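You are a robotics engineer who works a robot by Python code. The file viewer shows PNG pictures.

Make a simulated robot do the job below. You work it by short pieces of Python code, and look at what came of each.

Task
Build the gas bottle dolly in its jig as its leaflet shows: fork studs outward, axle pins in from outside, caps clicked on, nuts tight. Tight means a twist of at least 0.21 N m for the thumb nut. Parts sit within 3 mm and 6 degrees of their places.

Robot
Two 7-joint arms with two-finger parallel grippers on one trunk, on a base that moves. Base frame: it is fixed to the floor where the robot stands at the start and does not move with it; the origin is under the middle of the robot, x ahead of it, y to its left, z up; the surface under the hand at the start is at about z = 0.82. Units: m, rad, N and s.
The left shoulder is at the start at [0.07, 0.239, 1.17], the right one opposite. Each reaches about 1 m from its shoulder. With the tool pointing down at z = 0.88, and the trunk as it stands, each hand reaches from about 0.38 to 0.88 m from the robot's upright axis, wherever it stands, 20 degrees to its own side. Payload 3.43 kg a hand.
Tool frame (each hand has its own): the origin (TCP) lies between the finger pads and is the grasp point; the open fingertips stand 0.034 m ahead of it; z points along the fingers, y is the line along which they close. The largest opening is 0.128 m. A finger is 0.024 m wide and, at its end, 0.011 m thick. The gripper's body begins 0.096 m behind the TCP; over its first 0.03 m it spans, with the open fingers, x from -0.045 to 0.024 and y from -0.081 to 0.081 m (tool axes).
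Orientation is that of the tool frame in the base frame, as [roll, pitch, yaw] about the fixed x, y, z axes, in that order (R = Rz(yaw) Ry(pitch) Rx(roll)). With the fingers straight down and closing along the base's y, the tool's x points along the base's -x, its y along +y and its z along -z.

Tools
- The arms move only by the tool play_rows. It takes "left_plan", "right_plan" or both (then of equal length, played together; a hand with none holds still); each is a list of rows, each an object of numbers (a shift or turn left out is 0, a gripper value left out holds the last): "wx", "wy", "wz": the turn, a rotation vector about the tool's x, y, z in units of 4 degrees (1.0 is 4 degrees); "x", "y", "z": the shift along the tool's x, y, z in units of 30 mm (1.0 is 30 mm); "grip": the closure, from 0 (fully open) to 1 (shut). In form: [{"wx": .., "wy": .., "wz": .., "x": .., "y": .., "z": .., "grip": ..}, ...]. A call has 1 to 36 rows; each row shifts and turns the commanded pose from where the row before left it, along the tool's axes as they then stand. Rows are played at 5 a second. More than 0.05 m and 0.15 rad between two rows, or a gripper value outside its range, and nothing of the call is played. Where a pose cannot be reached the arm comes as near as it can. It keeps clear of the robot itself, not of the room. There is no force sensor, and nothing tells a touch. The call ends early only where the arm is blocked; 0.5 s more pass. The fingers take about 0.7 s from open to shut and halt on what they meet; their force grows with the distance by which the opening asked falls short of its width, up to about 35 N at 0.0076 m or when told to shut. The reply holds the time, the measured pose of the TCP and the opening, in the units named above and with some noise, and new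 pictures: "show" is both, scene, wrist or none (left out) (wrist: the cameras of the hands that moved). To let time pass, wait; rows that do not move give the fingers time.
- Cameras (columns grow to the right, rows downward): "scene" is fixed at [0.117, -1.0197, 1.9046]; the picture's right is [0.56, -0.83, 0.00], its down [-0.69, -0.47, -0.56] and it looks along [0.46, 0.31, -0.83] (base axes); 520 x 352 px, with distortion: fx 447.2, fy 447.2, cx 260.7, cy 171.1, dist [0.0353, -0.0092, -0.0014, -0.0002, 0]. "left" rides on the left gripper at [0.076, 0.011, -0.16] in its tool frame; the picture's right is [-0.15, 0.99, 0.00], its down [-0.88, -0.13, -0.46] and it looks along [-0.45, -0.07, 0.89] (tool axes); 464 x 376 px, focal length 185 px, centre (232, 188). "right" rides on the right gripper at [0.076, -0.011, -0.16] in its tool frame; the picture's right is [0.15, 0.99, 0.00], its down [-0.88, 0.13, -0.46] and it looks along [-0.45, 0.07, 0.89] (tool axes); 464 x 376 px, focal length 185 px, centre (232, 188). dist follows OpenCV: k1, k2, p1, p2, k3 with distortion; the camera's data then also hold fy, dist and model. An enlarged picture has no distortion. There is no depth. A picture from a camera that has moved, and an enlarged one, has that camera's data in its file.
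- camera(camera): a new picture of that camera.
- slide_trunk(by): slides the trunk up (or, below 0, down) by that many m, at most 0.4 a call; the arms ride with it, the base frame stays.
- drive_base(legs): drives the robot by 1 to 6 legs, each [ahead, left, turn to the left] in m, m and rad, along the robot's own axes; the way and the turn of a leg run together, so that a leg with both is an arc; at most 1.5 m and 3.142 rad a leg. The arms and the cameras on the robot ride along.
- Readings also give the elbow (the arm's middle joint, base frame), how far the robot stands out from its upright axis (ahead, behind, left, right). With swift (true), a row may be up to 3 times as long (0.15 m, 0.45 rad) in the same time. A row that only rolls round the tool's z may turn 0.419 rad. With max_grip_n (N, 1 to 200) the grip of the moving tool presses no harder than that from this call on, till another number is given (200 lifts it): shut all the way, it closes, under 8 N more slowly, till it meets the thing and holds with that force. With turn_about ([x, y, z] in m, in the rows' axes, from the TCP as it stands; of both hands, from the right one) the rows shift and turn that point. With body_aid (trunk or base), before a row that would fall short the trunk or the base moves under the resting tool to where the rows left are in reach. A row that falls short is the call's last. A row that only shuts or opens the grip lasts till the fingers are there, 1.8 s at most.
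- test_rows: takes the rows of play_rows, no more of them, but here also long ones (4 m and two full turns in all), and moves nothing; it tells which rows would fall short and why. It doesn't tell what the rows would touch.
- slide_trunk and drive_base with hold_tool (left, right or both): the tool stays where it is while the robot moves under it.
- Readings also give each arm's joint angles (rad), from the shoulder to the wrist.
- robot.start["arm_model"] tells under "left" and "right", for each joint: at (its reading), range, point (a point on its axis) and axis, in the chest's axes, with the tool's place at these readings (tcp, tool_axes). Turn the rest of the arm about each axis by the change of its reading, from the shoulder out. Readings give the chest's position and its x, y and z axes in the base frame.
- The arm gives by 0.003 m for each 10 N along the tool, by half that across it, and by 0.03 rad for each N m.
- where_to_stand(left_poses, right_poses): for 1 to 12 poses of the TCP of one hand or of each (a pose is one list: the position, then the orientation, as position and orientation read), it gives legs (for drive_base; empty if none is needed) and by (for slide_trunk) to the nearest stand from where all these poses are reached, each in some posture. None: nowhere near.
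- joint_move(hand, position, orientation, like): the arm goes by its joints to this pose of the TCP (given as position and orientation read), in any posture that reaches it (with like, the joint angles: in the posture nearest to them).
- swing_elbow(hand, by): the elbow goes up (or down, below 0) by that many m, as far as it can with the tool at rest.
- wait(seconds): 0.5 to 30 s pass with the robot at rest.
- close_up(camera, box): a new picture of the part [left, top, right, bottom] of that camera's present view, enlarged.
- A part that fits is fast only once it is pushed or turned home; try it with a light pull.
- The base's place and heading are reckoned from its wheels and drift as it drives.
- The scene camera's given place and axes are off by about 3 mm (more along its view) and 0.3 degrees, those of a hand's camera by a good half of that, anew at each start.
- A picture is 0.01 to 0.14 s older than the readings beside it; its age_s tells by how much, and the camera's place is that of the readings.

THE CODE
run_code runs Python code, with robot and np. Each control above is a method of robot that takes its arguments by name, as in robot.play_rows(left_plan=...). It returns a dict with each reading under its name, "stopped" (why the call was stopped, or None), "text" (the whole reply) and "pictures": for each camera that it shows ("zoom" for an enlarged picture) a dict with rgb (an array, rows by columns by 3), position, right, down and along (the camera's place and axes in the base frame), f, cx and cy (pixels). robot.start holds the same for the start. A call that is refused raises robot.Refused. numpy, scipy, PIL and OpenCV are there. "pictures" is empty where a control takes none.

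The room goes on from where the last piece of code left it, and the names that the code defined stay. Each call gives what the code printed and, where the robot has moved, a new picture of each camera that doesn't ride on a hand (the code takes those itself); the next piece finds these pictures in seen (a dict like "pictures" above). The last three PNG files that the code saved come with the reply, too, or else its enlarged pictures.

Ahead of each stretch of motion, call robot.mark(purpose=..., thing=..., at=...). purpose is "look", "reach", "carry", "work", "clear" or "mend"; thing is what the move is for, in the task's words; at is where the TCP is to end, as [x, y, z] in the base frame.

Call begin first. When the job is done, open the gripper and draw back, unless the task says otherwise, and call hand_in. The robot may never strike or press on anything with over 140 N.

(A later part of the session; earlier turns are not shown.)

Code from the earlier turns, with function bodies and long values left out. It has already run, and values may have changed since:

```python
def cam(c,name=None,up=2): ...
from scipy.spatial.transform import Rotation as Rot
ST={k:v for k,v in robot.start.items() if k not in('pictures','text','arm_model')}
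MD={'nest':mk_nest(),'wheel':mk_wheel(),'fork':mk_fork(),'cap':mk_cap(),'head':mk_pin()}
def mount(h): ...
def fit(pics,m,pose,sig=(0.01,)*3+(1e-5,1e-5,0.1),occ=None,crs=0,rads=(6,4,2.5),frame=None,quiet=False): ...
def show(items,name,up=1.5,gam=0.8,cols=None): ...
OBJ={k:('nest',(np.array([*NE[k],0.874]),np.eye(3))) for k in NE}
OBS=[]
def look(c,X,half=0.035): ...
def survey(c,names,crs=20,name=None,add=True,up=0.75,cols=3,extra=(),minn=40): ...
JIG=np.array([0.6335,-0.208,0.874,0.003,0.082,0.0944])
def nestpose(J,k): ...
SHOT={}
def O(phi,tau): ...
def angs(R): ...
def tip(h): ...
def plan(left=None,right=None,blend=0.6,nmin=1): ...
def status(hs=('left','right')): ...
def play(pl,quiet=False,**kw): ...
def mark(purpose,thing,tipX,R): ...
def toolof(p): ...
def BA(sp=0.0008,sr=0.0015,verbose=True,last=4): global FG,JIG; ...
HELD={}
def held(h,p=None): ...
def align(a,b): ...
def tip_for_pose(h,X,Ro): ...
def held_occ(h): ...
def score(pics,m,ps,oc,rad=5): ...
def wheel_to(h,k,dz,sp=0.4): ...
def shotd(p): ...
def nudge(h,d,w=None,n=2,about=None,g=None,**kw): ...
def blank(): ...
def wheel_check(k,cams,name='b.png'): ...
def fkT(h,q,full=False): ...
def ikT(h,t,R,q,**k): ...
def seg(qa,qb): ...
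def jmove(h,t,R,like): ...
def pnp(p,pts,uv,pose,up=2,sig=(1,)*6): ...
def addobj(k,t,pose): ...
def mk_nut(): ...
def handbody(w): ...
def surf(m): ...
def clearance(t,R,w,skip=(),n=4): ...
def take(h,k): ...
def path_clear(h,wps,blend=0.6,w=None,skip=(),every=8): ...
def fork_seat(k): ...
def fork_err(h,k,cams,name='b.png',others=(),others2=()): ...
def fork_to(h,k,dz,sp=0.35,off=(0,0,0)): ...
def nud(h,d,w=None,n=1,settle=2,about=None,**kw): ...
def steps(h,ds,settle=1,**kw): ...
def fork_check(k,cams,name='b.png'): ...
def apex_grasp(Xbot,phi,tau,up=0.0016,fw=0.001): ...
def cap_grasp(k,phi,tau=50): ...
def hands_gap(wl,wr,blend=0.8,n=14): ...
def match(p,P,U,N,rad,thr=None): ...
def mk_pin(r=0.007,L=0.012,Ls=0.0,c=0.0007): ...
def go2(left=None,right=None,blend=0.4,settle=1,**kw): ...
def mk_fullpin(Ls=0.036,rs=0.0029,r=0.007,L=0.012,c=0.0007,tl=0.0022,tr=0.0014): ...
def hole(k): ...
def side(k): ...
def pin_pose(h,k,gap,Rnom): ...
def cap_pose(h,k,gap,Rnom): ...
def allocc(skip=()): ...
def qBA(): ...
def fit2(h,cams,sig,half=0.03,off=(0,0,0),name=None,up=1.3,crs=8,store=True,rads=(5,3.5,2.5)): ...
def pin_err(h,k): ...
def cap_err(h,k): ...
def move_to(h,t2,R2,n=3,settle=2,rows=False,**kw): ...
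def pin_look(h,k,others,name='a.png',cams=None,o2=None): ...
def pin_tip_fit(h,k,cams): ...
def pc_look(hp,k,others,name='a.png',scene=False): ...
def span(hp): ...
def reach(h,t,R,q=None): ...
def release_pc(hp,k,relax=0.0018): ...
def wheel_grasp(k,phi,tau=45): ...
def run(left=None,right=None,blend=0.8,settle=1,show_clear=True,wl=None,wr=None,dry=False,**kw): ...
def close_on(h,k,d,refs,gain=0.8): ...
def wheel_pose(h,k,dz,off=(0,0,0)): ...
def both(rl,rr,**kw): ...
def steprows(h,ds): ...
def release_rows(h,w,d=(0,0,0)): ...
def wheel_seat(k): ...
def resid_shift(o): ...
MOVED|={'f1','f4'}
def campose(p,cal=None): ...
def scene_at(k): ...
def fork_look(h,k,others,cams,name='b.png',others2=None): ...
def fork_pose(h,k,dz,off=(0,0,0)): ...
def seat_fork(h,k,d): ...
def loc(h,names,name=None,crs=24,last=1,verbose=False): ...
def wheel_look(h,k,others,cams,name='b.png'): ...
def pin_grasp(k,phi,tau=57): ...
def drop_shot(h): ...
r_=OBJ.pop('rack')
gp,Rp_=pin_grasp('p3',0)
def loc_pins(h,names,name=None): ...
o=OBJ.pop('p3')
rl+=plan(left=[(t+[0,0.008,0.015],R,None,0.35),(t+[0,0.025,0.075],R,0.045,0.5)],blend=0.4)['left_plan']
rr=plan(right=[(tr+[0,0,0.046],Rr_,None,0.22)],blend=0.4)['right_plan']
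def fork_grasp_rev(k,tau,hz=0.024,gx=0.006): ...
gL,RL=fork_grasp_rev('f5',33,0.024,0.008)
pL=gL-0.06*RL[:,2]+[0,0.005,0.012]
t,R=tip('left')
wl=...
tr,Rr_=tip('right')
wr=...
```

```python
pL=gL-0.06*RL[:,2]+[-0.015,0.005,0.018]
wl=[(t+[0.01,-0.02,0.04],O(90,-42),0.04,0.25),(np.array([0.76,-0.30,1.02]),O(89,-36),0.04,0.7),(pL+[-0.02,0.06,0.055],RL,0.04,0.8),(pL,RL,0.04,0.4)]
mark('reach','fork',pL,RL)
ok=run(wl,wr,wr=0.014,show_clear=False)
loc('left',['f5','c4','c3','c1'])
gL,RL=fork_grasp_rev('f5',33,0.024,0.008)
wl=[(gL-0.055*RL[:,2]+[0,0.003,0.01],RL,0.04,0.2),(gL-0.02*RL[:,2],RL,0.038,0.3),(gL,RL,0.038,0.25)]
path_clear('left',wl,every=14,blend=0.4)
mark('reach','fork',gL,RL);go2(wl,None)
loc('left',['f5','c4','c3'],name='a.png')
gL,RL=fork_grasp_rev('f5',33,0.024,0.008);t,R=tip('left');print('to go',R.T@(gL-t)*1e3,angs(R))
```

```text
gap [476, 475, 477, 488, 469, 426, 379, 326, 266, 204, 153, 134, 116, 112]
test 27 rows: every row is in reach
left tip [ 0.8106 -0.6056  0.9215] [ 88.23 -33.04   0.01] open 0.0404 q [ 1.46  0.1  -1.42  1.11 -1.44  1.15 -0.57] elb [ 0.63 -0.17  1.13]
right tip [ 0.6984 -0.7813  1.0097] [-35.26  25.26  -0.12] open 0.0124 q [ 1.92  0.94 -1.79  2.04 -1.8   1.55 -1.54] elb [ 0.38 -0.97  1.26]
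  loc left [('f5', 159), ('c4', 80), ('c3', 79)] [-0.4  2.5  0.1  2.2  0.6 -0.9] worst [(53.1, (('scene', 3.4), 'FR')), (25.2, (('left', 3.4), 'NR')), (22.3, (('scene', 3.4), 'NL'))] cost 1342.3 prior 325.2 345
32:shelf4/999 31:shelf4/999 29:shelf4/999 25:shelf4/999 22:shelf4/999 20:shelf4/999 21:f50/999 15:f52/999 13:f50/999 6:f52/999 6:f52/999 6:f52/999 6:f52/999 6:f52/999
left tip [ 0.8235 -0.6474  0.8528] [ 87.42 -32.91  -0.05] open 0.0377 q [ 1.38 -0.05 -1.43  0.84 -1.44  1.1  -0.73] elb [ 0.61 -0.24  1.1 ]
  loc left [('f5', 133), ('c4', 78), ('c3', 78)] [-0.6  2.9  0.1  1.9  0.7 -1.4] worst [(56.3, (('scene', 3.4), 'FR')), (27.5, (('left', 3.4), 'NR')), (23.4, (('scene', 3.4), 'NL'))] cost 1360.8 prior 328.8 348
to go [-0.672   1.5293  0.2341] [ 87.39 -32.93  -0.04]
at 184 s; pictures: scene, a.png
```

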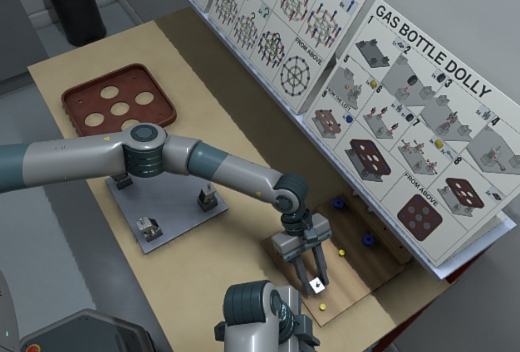

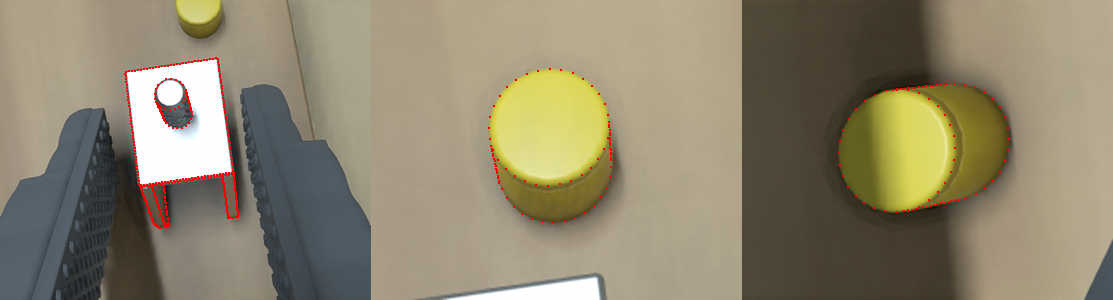

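```python
BA.__defaults__=(0.002,0.002,True,4)
BA(verbose=1,last=1)
gL,RL=fork_grasp_rev('f5',33,0.024,0.008);t,R=tip('left')
d=R[:,1]*(R[:,1]@(gL-t));print(d)
play({'left_plan':nudge('left',d*0.8,n=1,rows=True)+[dict(grip=1.0)]},quiet=True)
o=OBJ.pop('f5');MOVED.add('f5');loc('left',['c4','c3']);OBJ['f5']=o;take('left','f5');print(ST['left_opening'])
fit2('left',['left'],(0.001,0.002,0.0007,0.02,0.01,0.02),half=0.04,off=(0.005,0,0.03),crs=20,name='a.png',up=0.9);print(HELD['left'][2][0])
Xs,Rs=fork_seat('FL');th_,Rh=tip_for_pose('left',Xs+[0,0,0.05],Rs);print(th_,angs(Rh))
t,R=tip('left')
wl=[(t+[-0.004,0.004,0.03],R,None,0.4),(np.array([0.785,-0.58,0.96]),R,None,0.65),(np.array([0.745,-0.38,1.03]),O(110,-33),None,0.9),(np.array([0.725,-0.18,1.015]),O(165,-33)),(th_+[0,-0.005,0.04],Rh,None,0.7),(th_,Rh,None,0.3)]
run(wl,None,dry=True,wl=0.025)
```

```text
left [-0.45 -0.56  2.57  0.23  1.51 -3.11] sd [0.2 0.2 0.3 0.5 0.4 0.5]
right [-0.2  -1.39  0.81  0.53 -0.78  0.93] sd [0.2 0.2 0.4 0.6 0.6 0.5]
scene [-7.76 -4.38 11.27 -1.83  4.66 -1.37] sd [1.1 1.2 0.5 1.  0.9 0.5]
jig [ 0.6359 -0.2025  0.8687  0.0009  0.0817  0.0936] sd [0.22 0.23 0.34 0.5  0.03 0.03] FG [0.0116 0.0007 0.0348] dz {'cap': -5.1, 'fork': -4.9, 'head': -0.8, 'wheel': -5.2}
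('left', 184.0) [-1.61  4.23  0.47  0.84  1.01 -2.07]
worst [(19.4, (('right', 30.3), 'f1')), (15.0, (('scene', 3.4), 'f2')), (14.9, (('scene', 3.4), 'FR'))] cost 970.3 prior 150.7 348
[-0.0014  0.0001 -0.    ]
  loc left [('c4', 79), ('c3', 78)] [-2.   4.2  0.8  0.9  0.3 -0.1] 
0.025
  fit n [397] med px 0.78
  held f5 shift(tool,mm) [ 0.51 -0.05  0.38] turn(tool,deg) [-0.28 -0.09  0.3 ]
[-0.0209 -0.      0.0157]
[ 0.7265 -0.109   0.9376] [-179.92  -33.     -0.17]
left: 28:c40/23c4 32:c40/24c4 39:shelf4/35c4 36:shelf4/39n1 47:shelf4/72n1 67:shelf4/99n1 75:shelf4/119n1 82:shelf4/95FFR 90:shelf4/77FFR 67:FFR0/76FFR 81:FFR0/72FFR 91:FFR0/68FFR 80:WFL2/84FFR 74:WFL0/77WFL 60:WFL0/56WFL 42:WFL0/36WFL 28:WFL0/19WFL 26:WFL0/16WFL
test 27 rows: every row is in reach
at 185 s; pictures: scene, a.png
```

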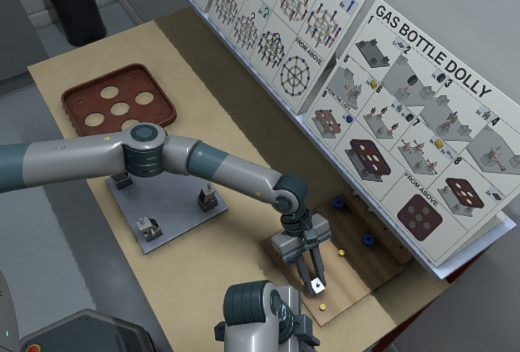

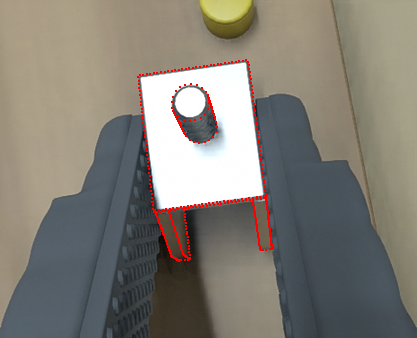

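```python
def corr_table(h):
    out=[];seen_=set();M,m=mount(h)
    for o in OBS:
        p=o[0]
        if p['cam']==h and p['shot'] in SHOT and p['shot'] not in seen_:
            seen_.add(p['shot']);Rt=p['R0']@M.T;t0=p['C0']-Rt@m+0.034*Rt[:,2];pt,R=toolof(p);out.append((t0,Rt,pt+0.034*R[:,2]-t0))
    return out
def corr_at(h,t,R):
    tb=corr_table(h);w=np.array([1/((np.linalg.norm(a-t)+0.1*Rot.from_matrix(b@R.T).magnitude())**2+0.03**2)**2 for a,b,_ in tb])
    return (w[:,None]*np.array([c for _,_,c in tb])).sum(0)/w.sum()
def comp(h,t,R):
    t0,R0=tip(h);return np.array(t)-(corr_at(h,t,R)-corr_at(h,t0,R0))
tc=comp('left',th_,Rh);print((tc-th_)*1e3)
wl[-2]=(tc+[0,-0.005,0.04],Rh,None,0.7);wl[-1]=(tc,Rh,None,0.3)
mark('carry','fork',th_,Rh)
ok=run(wl,None,show_clear=False)
e=fork_look('left','FL',['FR'],['left','scene'])
```

```text
[-1.9084  7.4668  0.615 ]
test 27 rows: every row is in reach
left tip [ 0.7261 -0.1051  0.9379] [179.98 -32.7    0.06] open 0.025 q [ 1.5   1.13 -1.51  2.32 -2.15  1.43  1.32] elb [0.45 0.21 1.16]
  loc left [('FL', 137), ('FR', 132)] [ -0.1  -0.1   4.8  -0.8  -0.4 -18.3] worst [(80.6, (('left', 191.1), 'FL')), (78.9, (('left', 191.1), 'FR')), (19.6, (('right', 30.3), 'f1'))] cost 1104.7 prior 204.2 352
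  fit n [384, 108] med px 0.81
  held f5 shift(tool,mm) [-0.06 -0.04  0.19] turn(tool,deg) [-0.   -0.08 -0.04]
fork - seat mm [-0.3   3.03 55.04] turn deg [-0.3   0.36 -1.13]
at 191 s; pictures: scene, b.png
```

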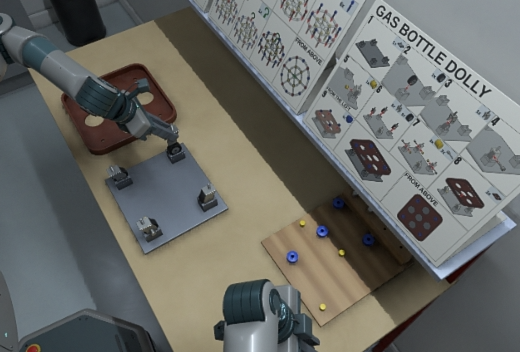

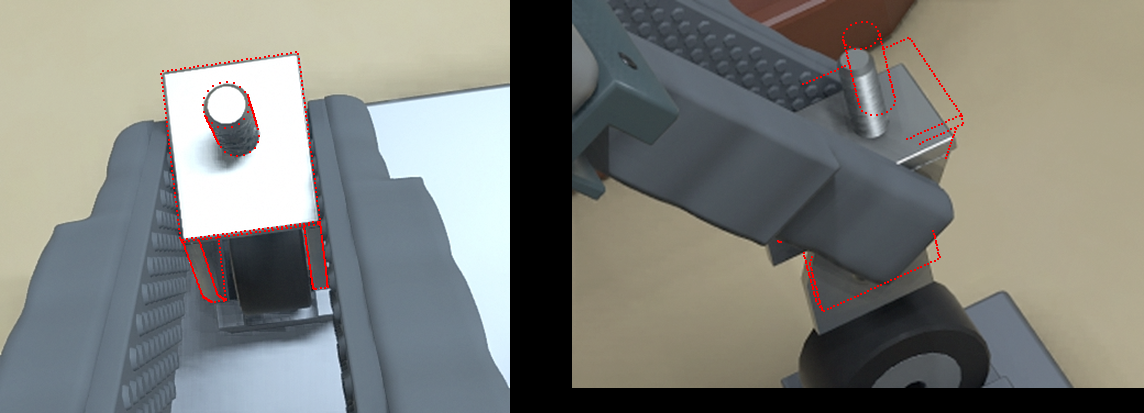

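```python
drop_shot('left');qBA()
def seed(h):
    t,R=tip(h);SHOT[(h,ST['clock'])]=np.zeros(6);t,R=tip(h);SHOT[(h,ST['clock'])]=np.r_[corr_at(h,t,R),0,0,0]
seed('left');print(SHOT[('left',ST['clock'])]*1e3)
loc('left',['FR'],crs=24,verbose=True)
o=survey('left',['FL','FR','NR','NL'],crs=8,name='a.png',up=1.0,add=False,extra=held_occ('left'))
pl=cam('left','b.png',up=1)
```

```text
[-0.0734 -3.1672 -0.0369  0.      0.      0.    ]
left FR shift mm [3.  0.8 0. ] n 377 / 486 med 0.47

  loc left [('FR', 126)] [-2.7 -3.3  0.4 -0.9  0.8 -0.8] 
left FL shift mm [ 1.5  0.2 -0.3] n 243 / 403 med 0.65
left FR shift mm [-0.1  0.1  0.1] n 429 / 494 med 0.42
NR hidden 0
NL hidden 0
at 191 s; pictures: a.png, b.png
```

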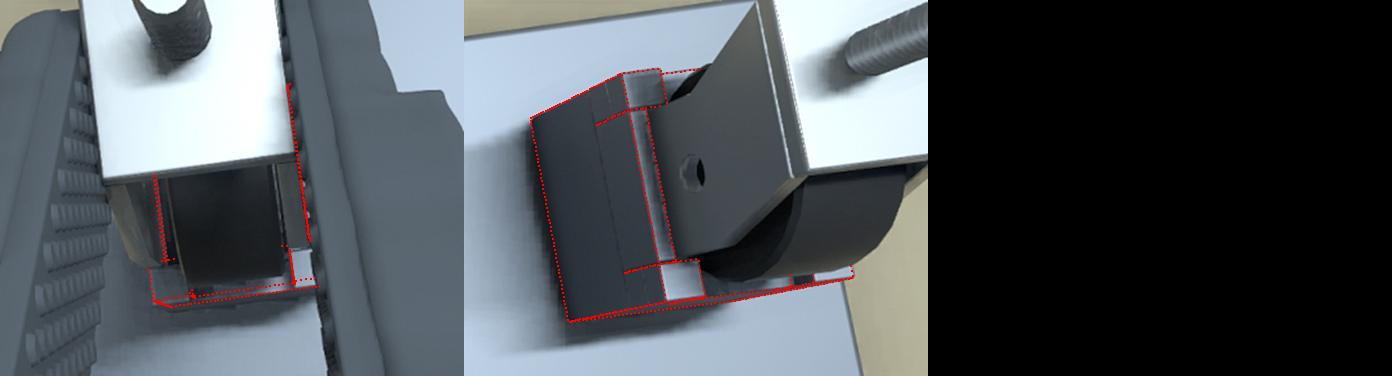

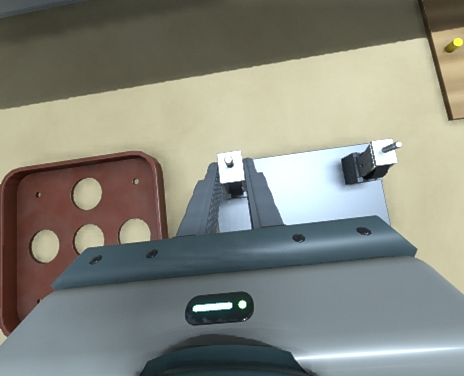

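```python
def fl_look(name='b.png',sg=0.0006):
    drop_shot('left');loc('left',['FR'],crs=30);loc('left',['FL'],crs=6);scene_at('FL')
    ps=fit2('left',['left','scene'],(sg,0.0003,sg,0.008,0.01,0.008),name=None,half=0.042,off=(0.003,0,0.016),crs=10)
    Xs,Rs=fork_seat('FL');print('fork - seat mm',np.round((ps[0]-Xs)*1e3,2),'turn deg',np.round(np.degrees(Rot.from_matrix(ps[1]@Rs.T).as_rotvec()),2))
    if name:
        pics=[look('left',ps[0]+[-0.012,0,0],0.028),look('scene',(ps[0]+Xs)/2+[0,0,0.012],0.04)]
        oc=allocc(('FL','left','WFL'));ocn=allocc(('FL',))
        show([(p,[(MD['fork'],ps),(MD['nest'],nestpose(JIG,'FL'))],oc) for p in pics],name,up=1.3,gam=0.6)
    else:blank()
    return ps[0]-Xs
e=fl_look()
```

```text
loc left [('FR', 133)] [-2.7 -3.6  0.  -0.9  0.8 -0.7] 
  loc left [('FL', 143)] [-3.1 -3.4  0.2 -1.   0.4  0.8] 
  fit n [403, 262] med px 0.80
  held f5 shift(tool,mm) [ 0.76 -0.06 -1.06] turn(tool,deg) [ 0.15  0.07 -0.11]
fork - seat mm [-3.67  0.19 51.62] turn deg [-0.25  0.34  0.15]
at 191 s; pictures: b.png
```

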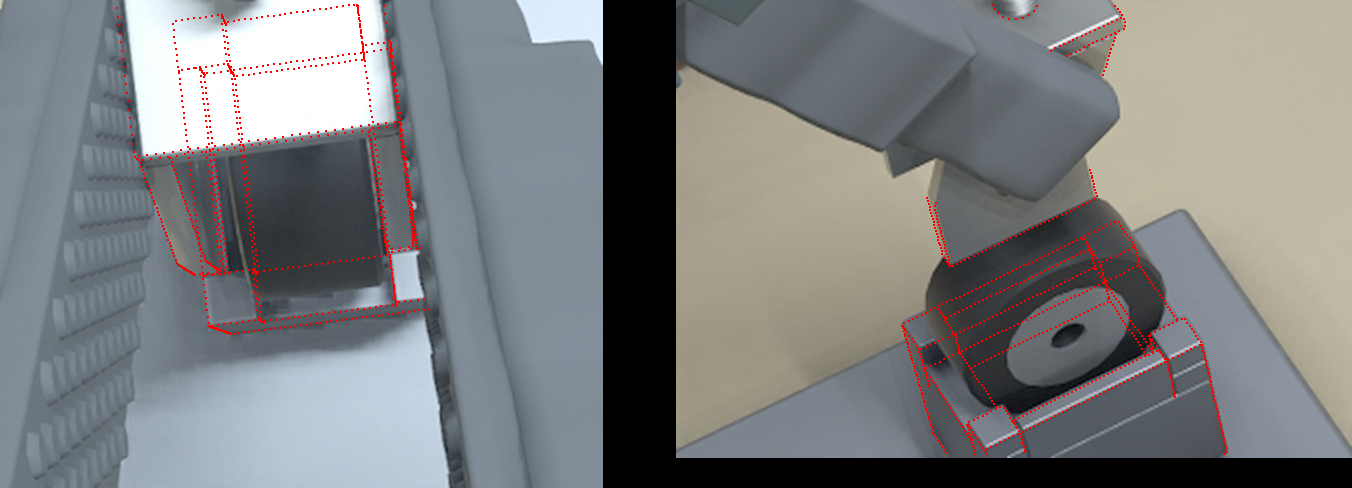

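```python
t2,R2=fork_pose('left','FL',0.0365,(-0.4,0,0));mark('carry','fork',t2,R2)
move_to('left',t2,R2,n=3,settle=2,quiet=True)
def fl_look(name='b.png',sg=0.0004):
    loc('left',['FR'],crs=30);loc('left',['FL'],crs=6);scene_at('FL')
    ps=fit2('left',['left','scene'],(sg,0.0003,sg,0.008,0.01,0.008),name=None,half=0.042,off=(0.003,0,0.016),crs=10)
    Xs,Rs=fork_seat('FL');print('fork - seat mm',np.round((ps[0]-Xs)*1e3,2),'turn deg',np.round(np.degrees(Rot.from_matrix(ps[1]@Rs.T).as_rotvec()),2))
    if name:
        pics=[look('left',ps[0]+[-0.012,0,0],0.028),look('scene',(ps[0]+Xs)/2+[0,0,0.012],0.04)]
        oc=allocc(('FL','left'))
        show([(p,[(MD['fork'],ps),(MD['nest'],nestpose(JIG,'FL'))],oc) for p in pics],name,up=1.1,gam=0.6)
    else:blank()
    return ps[0]-Xs
e=fl_look()
```

```text
loc left [('FR', 145)] [-1.2 -3.3 -0.1 -0.7  0.3 -0.2] 
  loc left [('FL', 208)] [-1.9 -3.   0.3 -1.   1.   4.1] 
  fit n [372, 233] med px 0.66
  held f5 shift(tool,mm) [-0.06  0.03 -0.02] turn(tool,deg) [-0.06 -0.57 -0.07]
fork - seat mm [-1.14  1.21 36.25] turn deg [0.1  0.83 0.4 ]
at 192 s; pictures: scene, b.png
```

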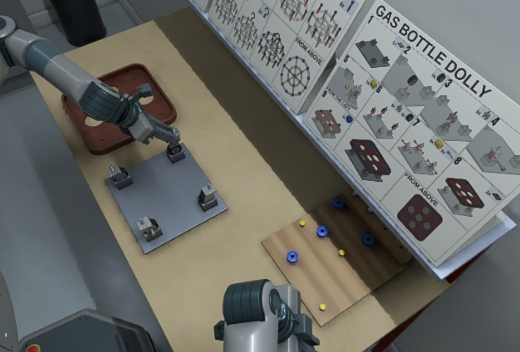

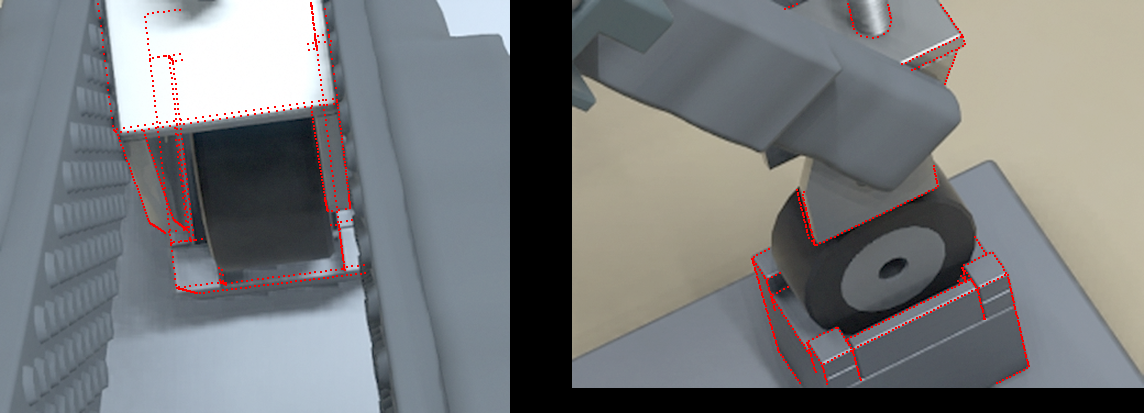

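```python
play({'left_plan':steprows('left',[(0.7,-1.0,-1.0),(0,0,-1.0)]+[(0,0,-5.2)]*5)+[{}]*2},quiet=True)
e=fl_look()
```

```text
loc left [('FR', 145)] [-1.8 -3.4  0.4 -0.9  0.3 -0.8] 
  loc left [('FL', 230)] [-2.2 -3.6  0.  -0.9  0.2  1.6] 
  fit n [362, 154] med px 0.93
  held f5 shift(tool,mm) [ 0.28 -0.22 -0.  ] turn(tool,deg) [ 0.14 -0.21  0.61]
fork - seat mm [ 4.11 -0.69 30.13] turn deg [ 1.58 -1.4  -0.17]
at 194 s; pictures: scene, b.png
```

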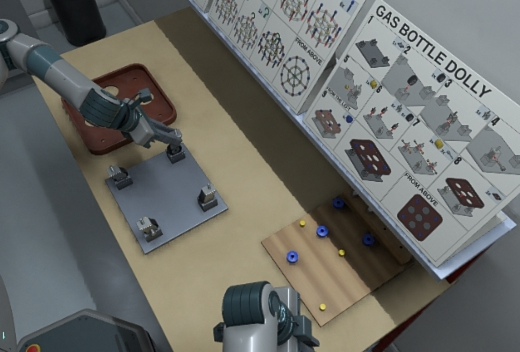

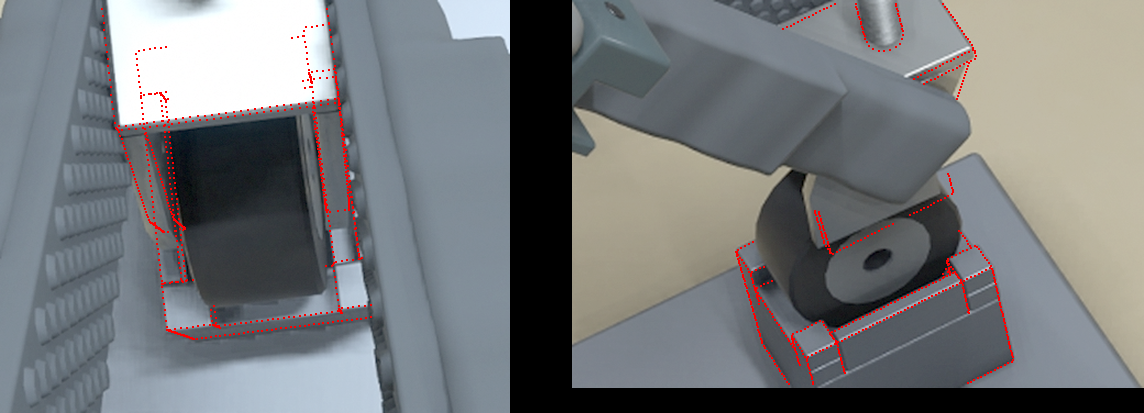

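```python
Xs,Rs=fork_seat('FL')
pics=[look('left',Xs+[-0.005,0,0.03],0.035),look('scene',Xs+[0,0,0.03],0.05)]
show([(p,) for p in pics],'a.png',up=1.5,gam=0.55);status(['left'])
```

```text
left tip [ 0.7295 -0.1103  0.9168] [-179.88  -35.2    -1.34] open 0.025 q [ 1.44  1.11 -1.53  2.31 -2.27  1.41  1.34] elb [0.45 0.21 1.14]
at 194 s; pictures: a.png
```

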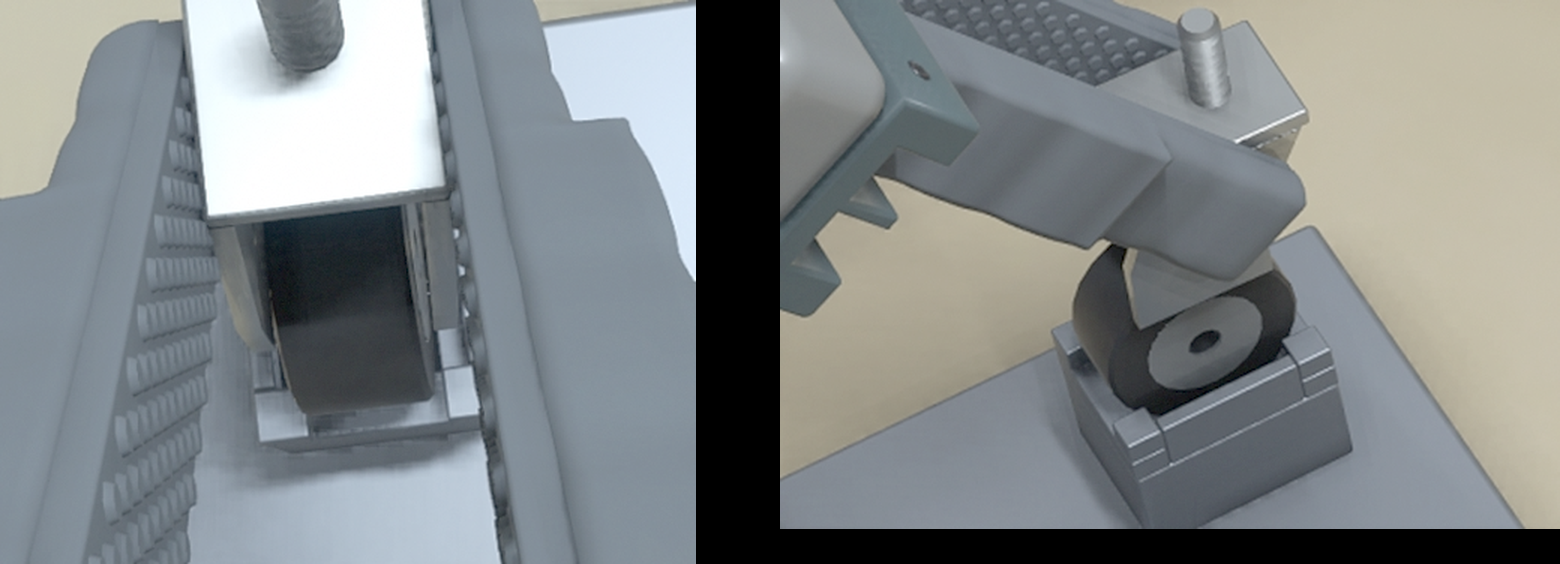

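```python
robot.mark(purpose='mend',thing='fork',at=[float(a) for a in np.array(ST['left_position'])+[0,0,0.008]])
play({'left_plan':steprows('left',[(0,0,10),(0,0,10),(0,0,5),(0,0,4)])+[{}]})
pics=[look('left',Xs+[-0.005,0,0.03],0.035),look('scene',Xs+[0,0,0.03],0.05)]
show([(p,) for p in pics],'a.png',up=1.3,gam=0.55)
```

```text
left tip [ 0.7295 -0.1092  0.9244] [-179.98  -33.07   -0.35] open 0.0248 q [ 1.48  1.12 -1.53  2.3  -2.19  1.41  1.32] elb [0.45 0.21 1.16]
at 195 s; pictures: scene, a.png
```

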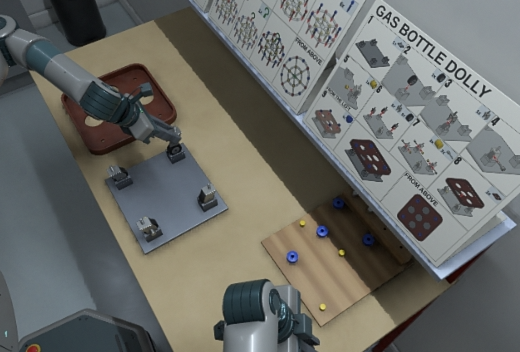

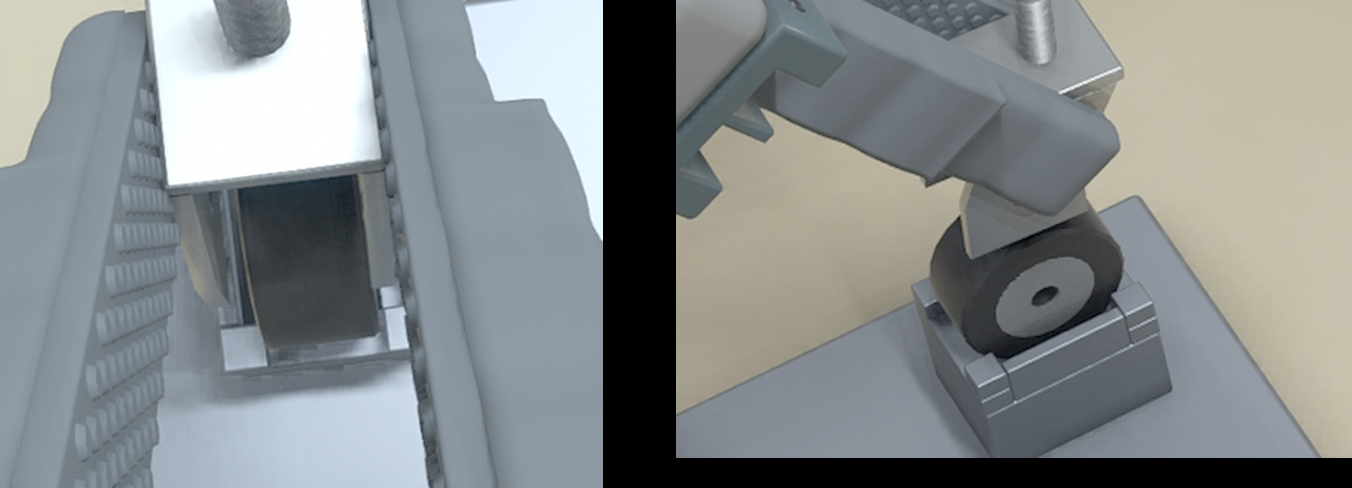

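```python
OBS[:]=[o for o in OBS if not(o[1]=='FL' and o[0]['cam']=='left' and o[0]['shot'][1]>190)]
loc('left',['FR'],crs=30);scene_at('FL')
old=HELD['left'][2]
for it in range(2):
    ps=fit2('left',['left','scene'],(0.003,0.0005,0.003,0.01,0.08,0.01),name='b.png',up=1.4,half=0.042,off=(0.003,0,0.025),crs=24 if it==0 else 0,rads=(10,7,5,3.5,2.5))
Xs,Rs=fork_seat('FL');print('fork - seat mm',np.round((ps[0]-Xs)*1e3,2),'turn deg',np.round(np.degrees(Rot.from_matrix(ps[1]@Rs.T).as_rotvec()),2))
```

```text
loc left [('FR', 144)] [-2.1 -3.3 -0.2 -0.5  0.6 -0.6] 
  fit n [407, 251] med px 0.50
  held f5 shift(tool,mm) [-0.6  -0.22 -4.48] turn(tool,deg) [ 0.32 -2.59  0.69]
  fit n [398, 243] med px 0.52
  held f5 shift(tool,mm) [ 0.08 -0.05 -0.1 ] turn(tool,deg) [ 0.11 -0.01  0.02]
fork - seat mm [ 0.32  0.56 41.25] turn deg [ 1.35  3.34 -0.73]
at 195 s; pictures: b.png
```

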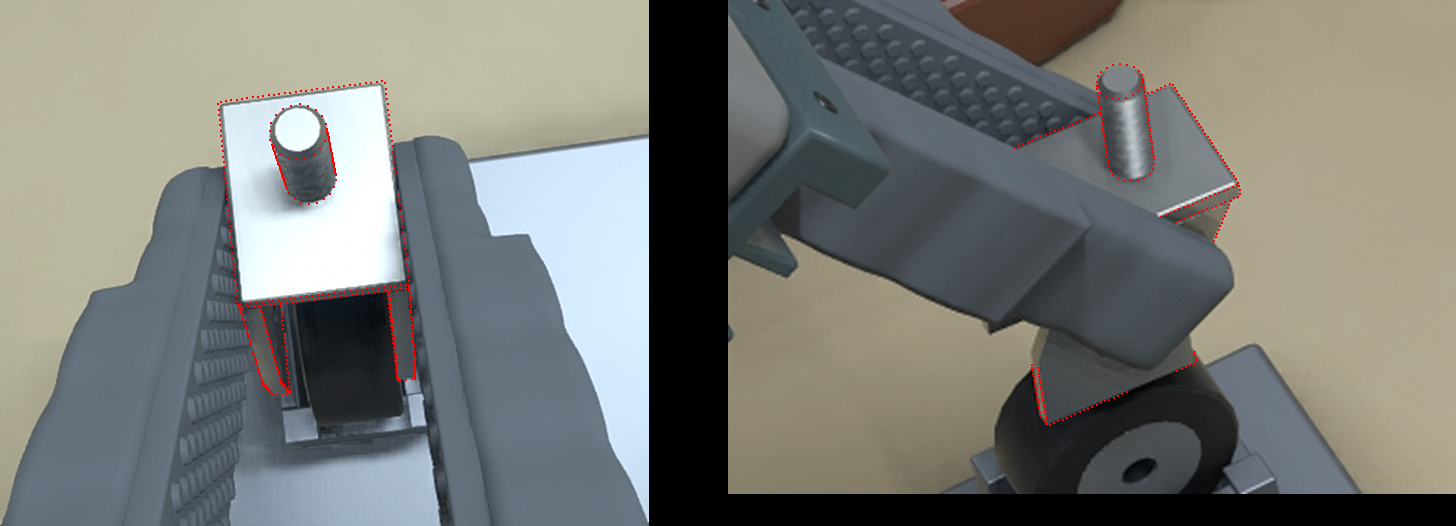

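```python
k_,m_,(x_,Rr_)=HELD['left'];print('in-hand',x_,'fork y in tool',Rr_[:,1])
# flat pads: the fork's side faces are square to the closing axis
Rr_=align(Rr_[:,1],np.array([0,np.sign(Rr_[1,1]),0.]))@Rr_;HELD['left']=(k_,m_,(x_,Rr_))
ps=fit2('left',['left','scene'],(0.001,0.0005,0.001,0.003,0.02,0.003),half=0.042,off=(0.003,0,0.025),crs=6)
print('in-hand',HELD['left'][2][0],HELD['left'][2][1][:,1])
Xs,Rs=fork_seat('FL');print('fork - seat mm',np.round((ps[0]-Xs)*1e3,2),'turn deg',np.round(np.degrees(Rot.from_matrix(ps[1]@Rs.T).as_rotvec()),2))
pa=look('left',Xs+[-0.014,0,0.022],0.02);pb=look('scene',Xs+[0,0,0.02],0.035)
oc=allocc(('WFL',))
pw,ob=fit([pa,pb],MD['wheel'],wheel_seat('FL'),sig=(0.001,0.001,0.001,0.02,1e-5,0.02),occ=oc,crs=8);print('wheel - seat',(pw[0]-wheel_seat('FL')[0])*1e3,pw[1][:,2])
show([(pa,[(MD['fork'],ps)],allocc(('left',))),(pa,[(MD['wheel'],pw),(MD['nest'],nestpose(JIG,'FL'))],allocc(('FL','WFL')))],'a.png',up=1.6,gam=0.5)
```

```text
in-hand [-0.0205 -0.0006  0.0102] fork y in tool [ 0.0181 -0.9998 -0.0082]
  fit n [345, 223] med px 0.73
  held f5 shift(tool,mm) [-0.46  0.23  0.14] turn(tool,deg) [ 0.04 -0.61  0.09]
in-hand [-0.0209 -0.0004  0.0103] [ 0.0015 -1.     -0.0007]
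fork - seat mm [ 0.01  0.32 40.88] turn deg [ 0.46  3.94 -0.19]
  fit n [82, 231] med px 0.66
wheel - seat [0.5152 0.1037 0.5558] [ 0.0017  1.     -0.0084]
at 195 s; pictures: a.png
```

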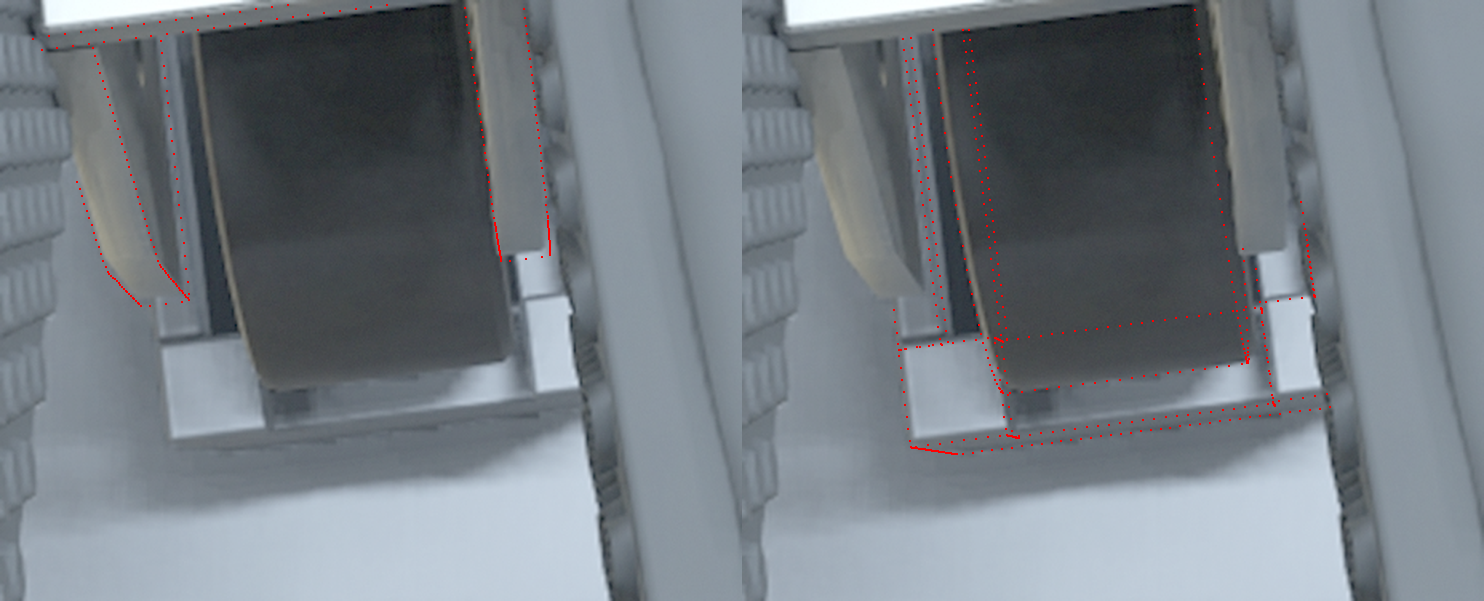

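```python
def fl_look(name='b.png',sg=0.0004):
    loc('left',['FR'],crs=30);scene_at('FL')
    ps=fit2('left',['left','scene'],(sg,0.0002,sg,0.002,0.008,0.002),name=None,half=0.042,off=(0.003,0,0.022),crs=8)
    Xs,Rs=fork_seat('FL');print('fork - seat mm',np.round((ps[0]-Xs)*1e3,2),'turn deg',np.round(np.degrees(Rot.from_matrix(ps[1]@Rs.T).as_rotvec()),2))
    pics=[look('left',Xs+[-0.014,0,0.012],0.02),look('scene',(ps[0]+Xs)/2+[0,0,0.012],0.04)];oc=allocc(('FL','left'))
    show([(p,[(MD['fork'],ps),(MD['nest'],nestpose(JIG,'FL'))],oc) for p in pics],name,up=1.3,gam=0.55)
    return ps[0]-Xs
robot.mark(purpose='carry',thing='fork',at=[float(a) for a in np.array(ST['left_position'])-[0,0,0.04]])
nud('left',[0,0,-0.0055],np.radians([-0.3,-3.6,0.1]),n=3,about=held('left')[0],settle=2,quiet=True)
e=fl_look()
```

```text
loc left [('FR', 146)] [-0.9 -3.4  0.2 -0.8  0.1 -0.4] 
  fit n [353, 224] med px 0.78
  held f5 shift(tool,mm) [-0.33  0.07  0.76] turn(tool,deg) [-0.02 -0.41  0.03]
fork - seat mm [-0.49  1.22 34.38] turn deg [ 0.07  0.78 -0.15]
at 197 s; pictures: scene, b.png
```

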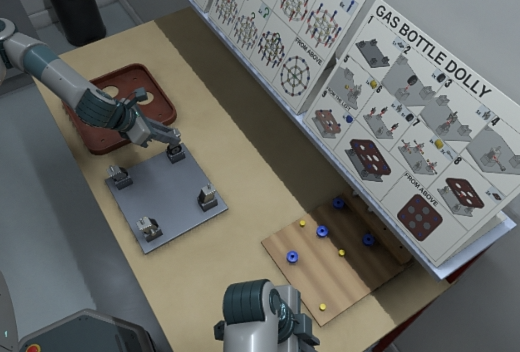

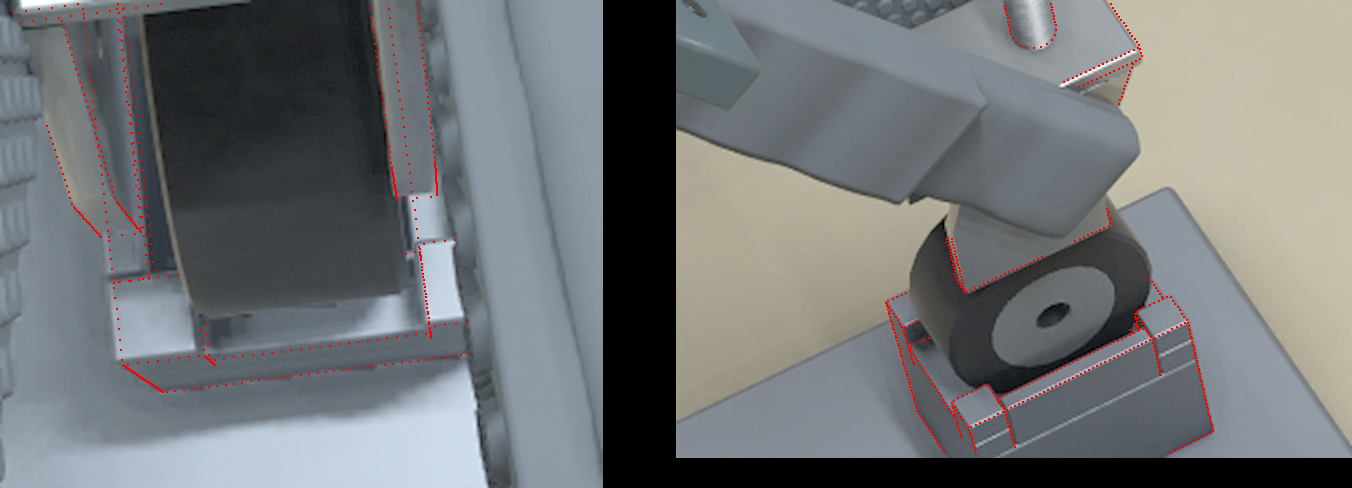

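```python
def fl_look(name='b.png',sg=0.0004):
    loc('left',['FR'],crs=30);loc('left',['FL'],crs=10);scene_at('FL')
    ps=fit2('left',['left','scene'],(sg,0.0002,sg,0.002,0.008,0.002),name=None,half=0.042,off=(0.003,0,0.022),crs=8)
    Xs,Rs=fork_seat('FL');print('fork - seat mm',np.round((ps[0]-Xs)*1e3,2),'turn deg',np.round(np.degrees(Rot.from_matrix(ps[1]@Rs.T).as_rotvec()),2))
    pics=[look('left',Xs+[-0.014,0,0.012],0.02),look('scene',(ps[0]+Xs)/2+[0,0,0.012],0.04)];oc=allocc(('FL','left'))
    show([(p,[(MD['fork'],ps),(MD['nest'],nestpose(JIG,'FL'))],oc) for p in pics],name,up=1.2,gam=0.55)
    return ps[0]-Xs
play({'left_plan':steprows('left',[(0.3,-0.1,-2),(0.2,0,-2),(0,0,-2)])+[{}]},quiet=True)
e=fl_look()
```

```text
loc left [('FR', 139)] [-1.7 -2.3  0.2 -0.4  0.3 -0.6] 
  loc left [('FL', 162)] [-1.7 -2.1  0.5 -0.2  0.1 -1.2] 
  fit n [377, 221] med px 0.63
  held f5 shift(tool,mm) [ 0.22 -0.13 -0.07] turn(tool,deg) [ 0.02 -0.04  0.05]
fork - seat mm [-0.56  0.55 32.88] turn deg [-0.16  0.45 -0.14]
at 198 s; pictures: scene, b.png
```

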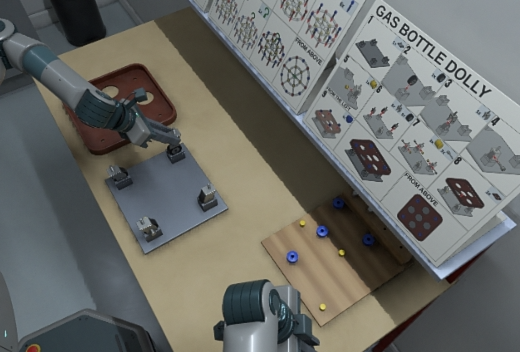

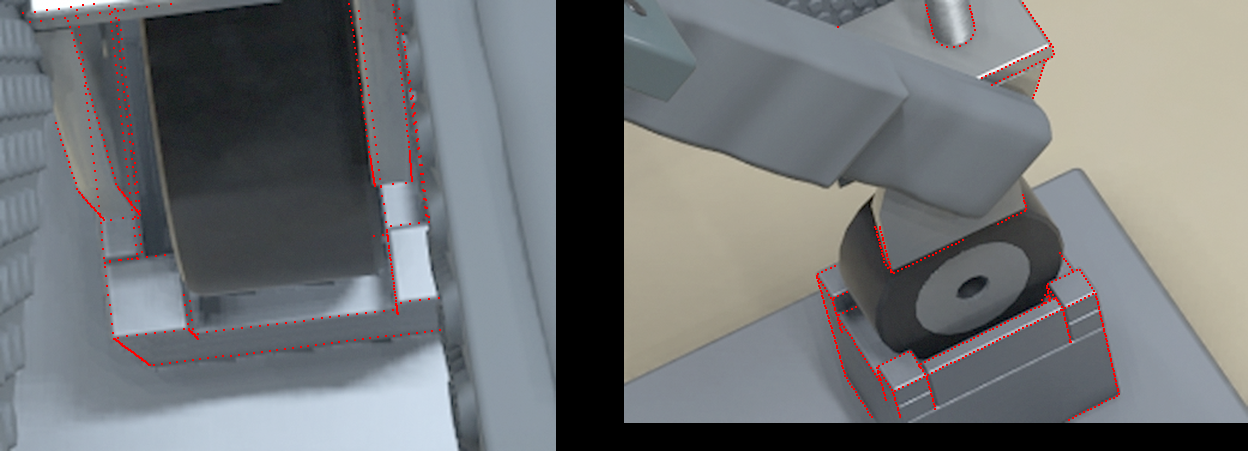

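```python
robot.mark(purpose='mend',thing='fork',at=ST['left_position'])
play({'left_plan':steprows('left',[(0,0,6.5),(0,-0.6,0)])+[{}]*2},quiet=True)
e=fl_look()
def gap_view(name='a.png'):
    Xs,Rs=fork_seat('FL');p=look('left',Xs+[-0.012,0,0.03],0.017)
    show([(p,),(p,[(MD['fork'],held('left')),(MD['wheel'],wheel_seat('FL'))],allocc(('WFL','left')))],name,up=1.5,gam=0.45)
gap_view()
```

```text
loc left [('FR', 146)] [-1.  -3.7  0.6 -0.9  0.1 -0.4] 
  loc left [('FL', 130)] [-1.1 -3.6  0.5 -1.2 -0.2 -0.1] 
  fit n [359, 221] med px 0.60
  held f5 shift(tool,mm) [-0.19 -0.08  0.13] turn(tool,deg) [0.02 0.06 0.06]
fork - seat mm [-0.26  0.5  34.09] turn deg [ 0.15  0.73 -0.13]
at 198 s; pictures: scene, b.png, a.png
```

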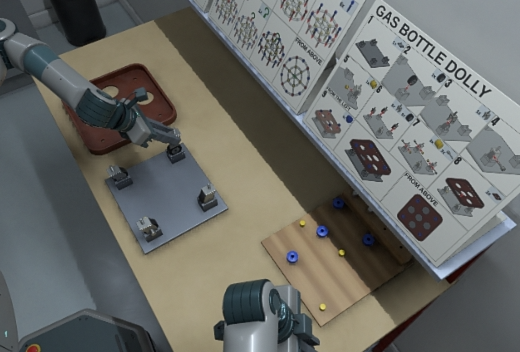

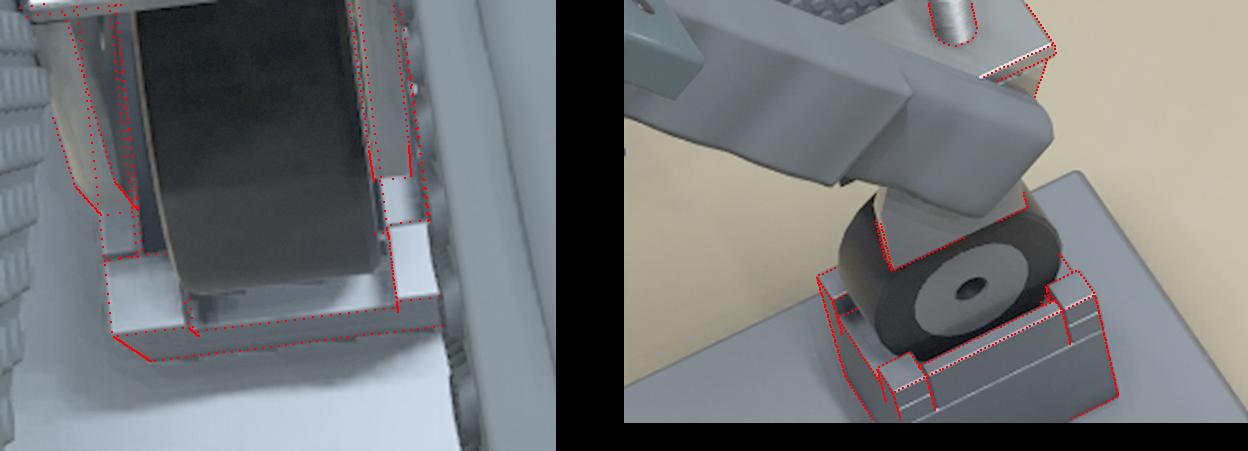

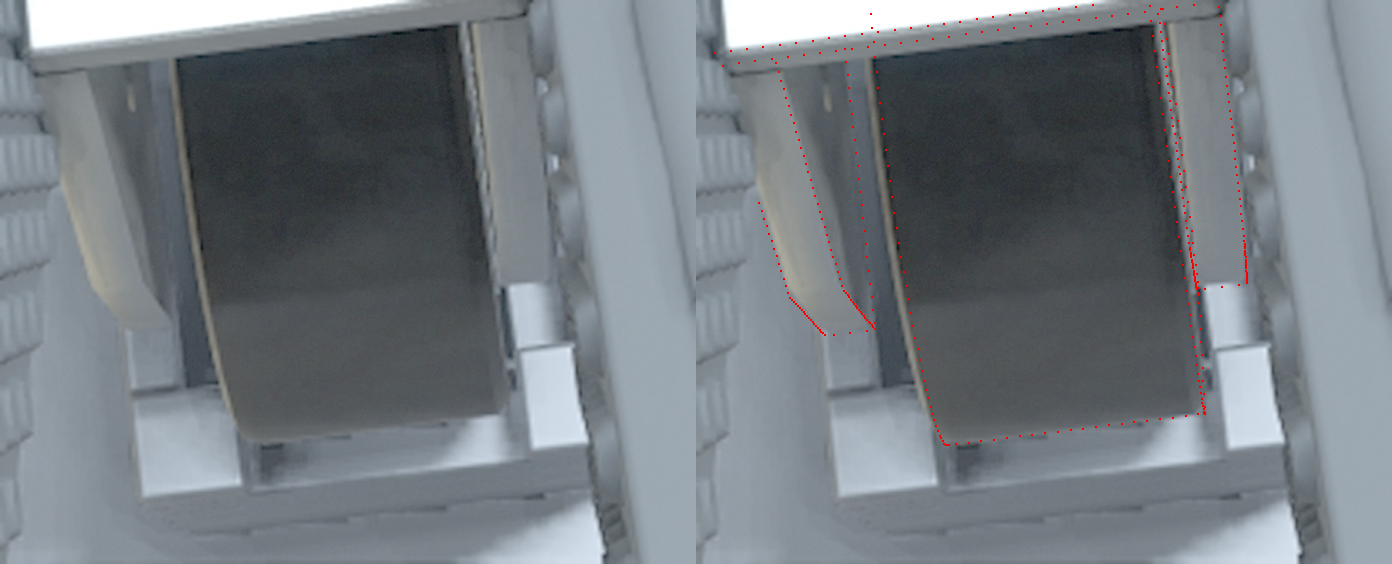

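```python
robot.mark(purpose='carry',thing='fork',at=[float(a) for a in np.array(ST['left_position'])-[0,0,0.034]])
play({'left_plan':steprows('left',[(0,-0.1,-2),(0,0,-2),(0,0,-2)])+[{}]},quiet=True)
e=fl_look(name='b.png')
```

```text
loc left [('FR', 138)] [-2.2 -2.3  1.  -0.6  0.3 -0.7] 
  loc left [('FL', 129)] [-2.  -2.4  0.7 -0.5 -0.  -2. ] 
  fit n [332, 221] med px 0.57
  held f5 shift(tool,mm) [ 0.06  0.02 -0.16] turn(tool,deg) [0.02 0.07 0.02]
fork - seat mm [-0.05 -0.7  28.42] turn deg [ 0.18  0.62 -0.16]
at 199 s; pictures: scene, b.png
```

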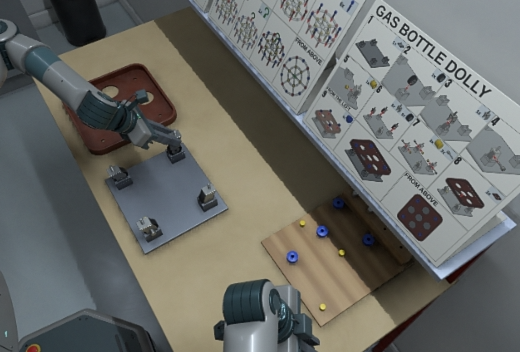

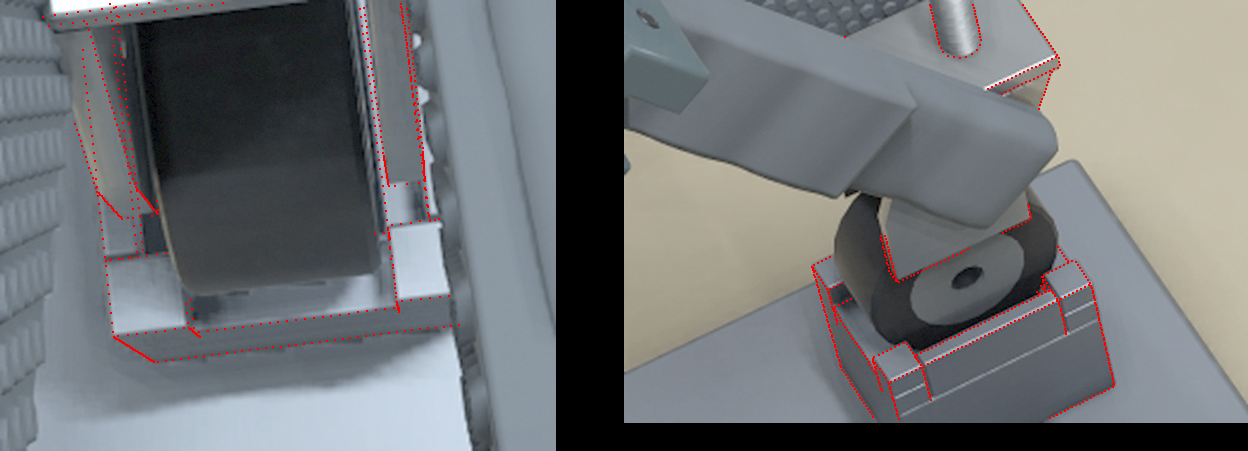

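```python
nud('left',[0,0.0006,-0.0198],np.radians([0,-0.4,0]),n=5,about=held('left')[0],settle=1,quiet=True)
e=fl_look(name='b.png')
```

```text
loc left [('FR', 141)] [-1.4 -2.9  0.3 -0.6  0.1 -0.4] 
  loc left [('FL', 167)] [-1.6 -2.9  0.5 -0.3 -0.   0.4] 
  fit n [337, 214] med px 0.56
  held f5 shift(tool,mm) [ 0.26  0.03 -0.2 ] turn(tool,deg) [0.02 0.11 0.  ]
fork - seat mm [ 0.18 -0.08  9.81] turn deg [ 0.3  -0.06 -0.07]
at 201 s; pictures: scene, b.png
```

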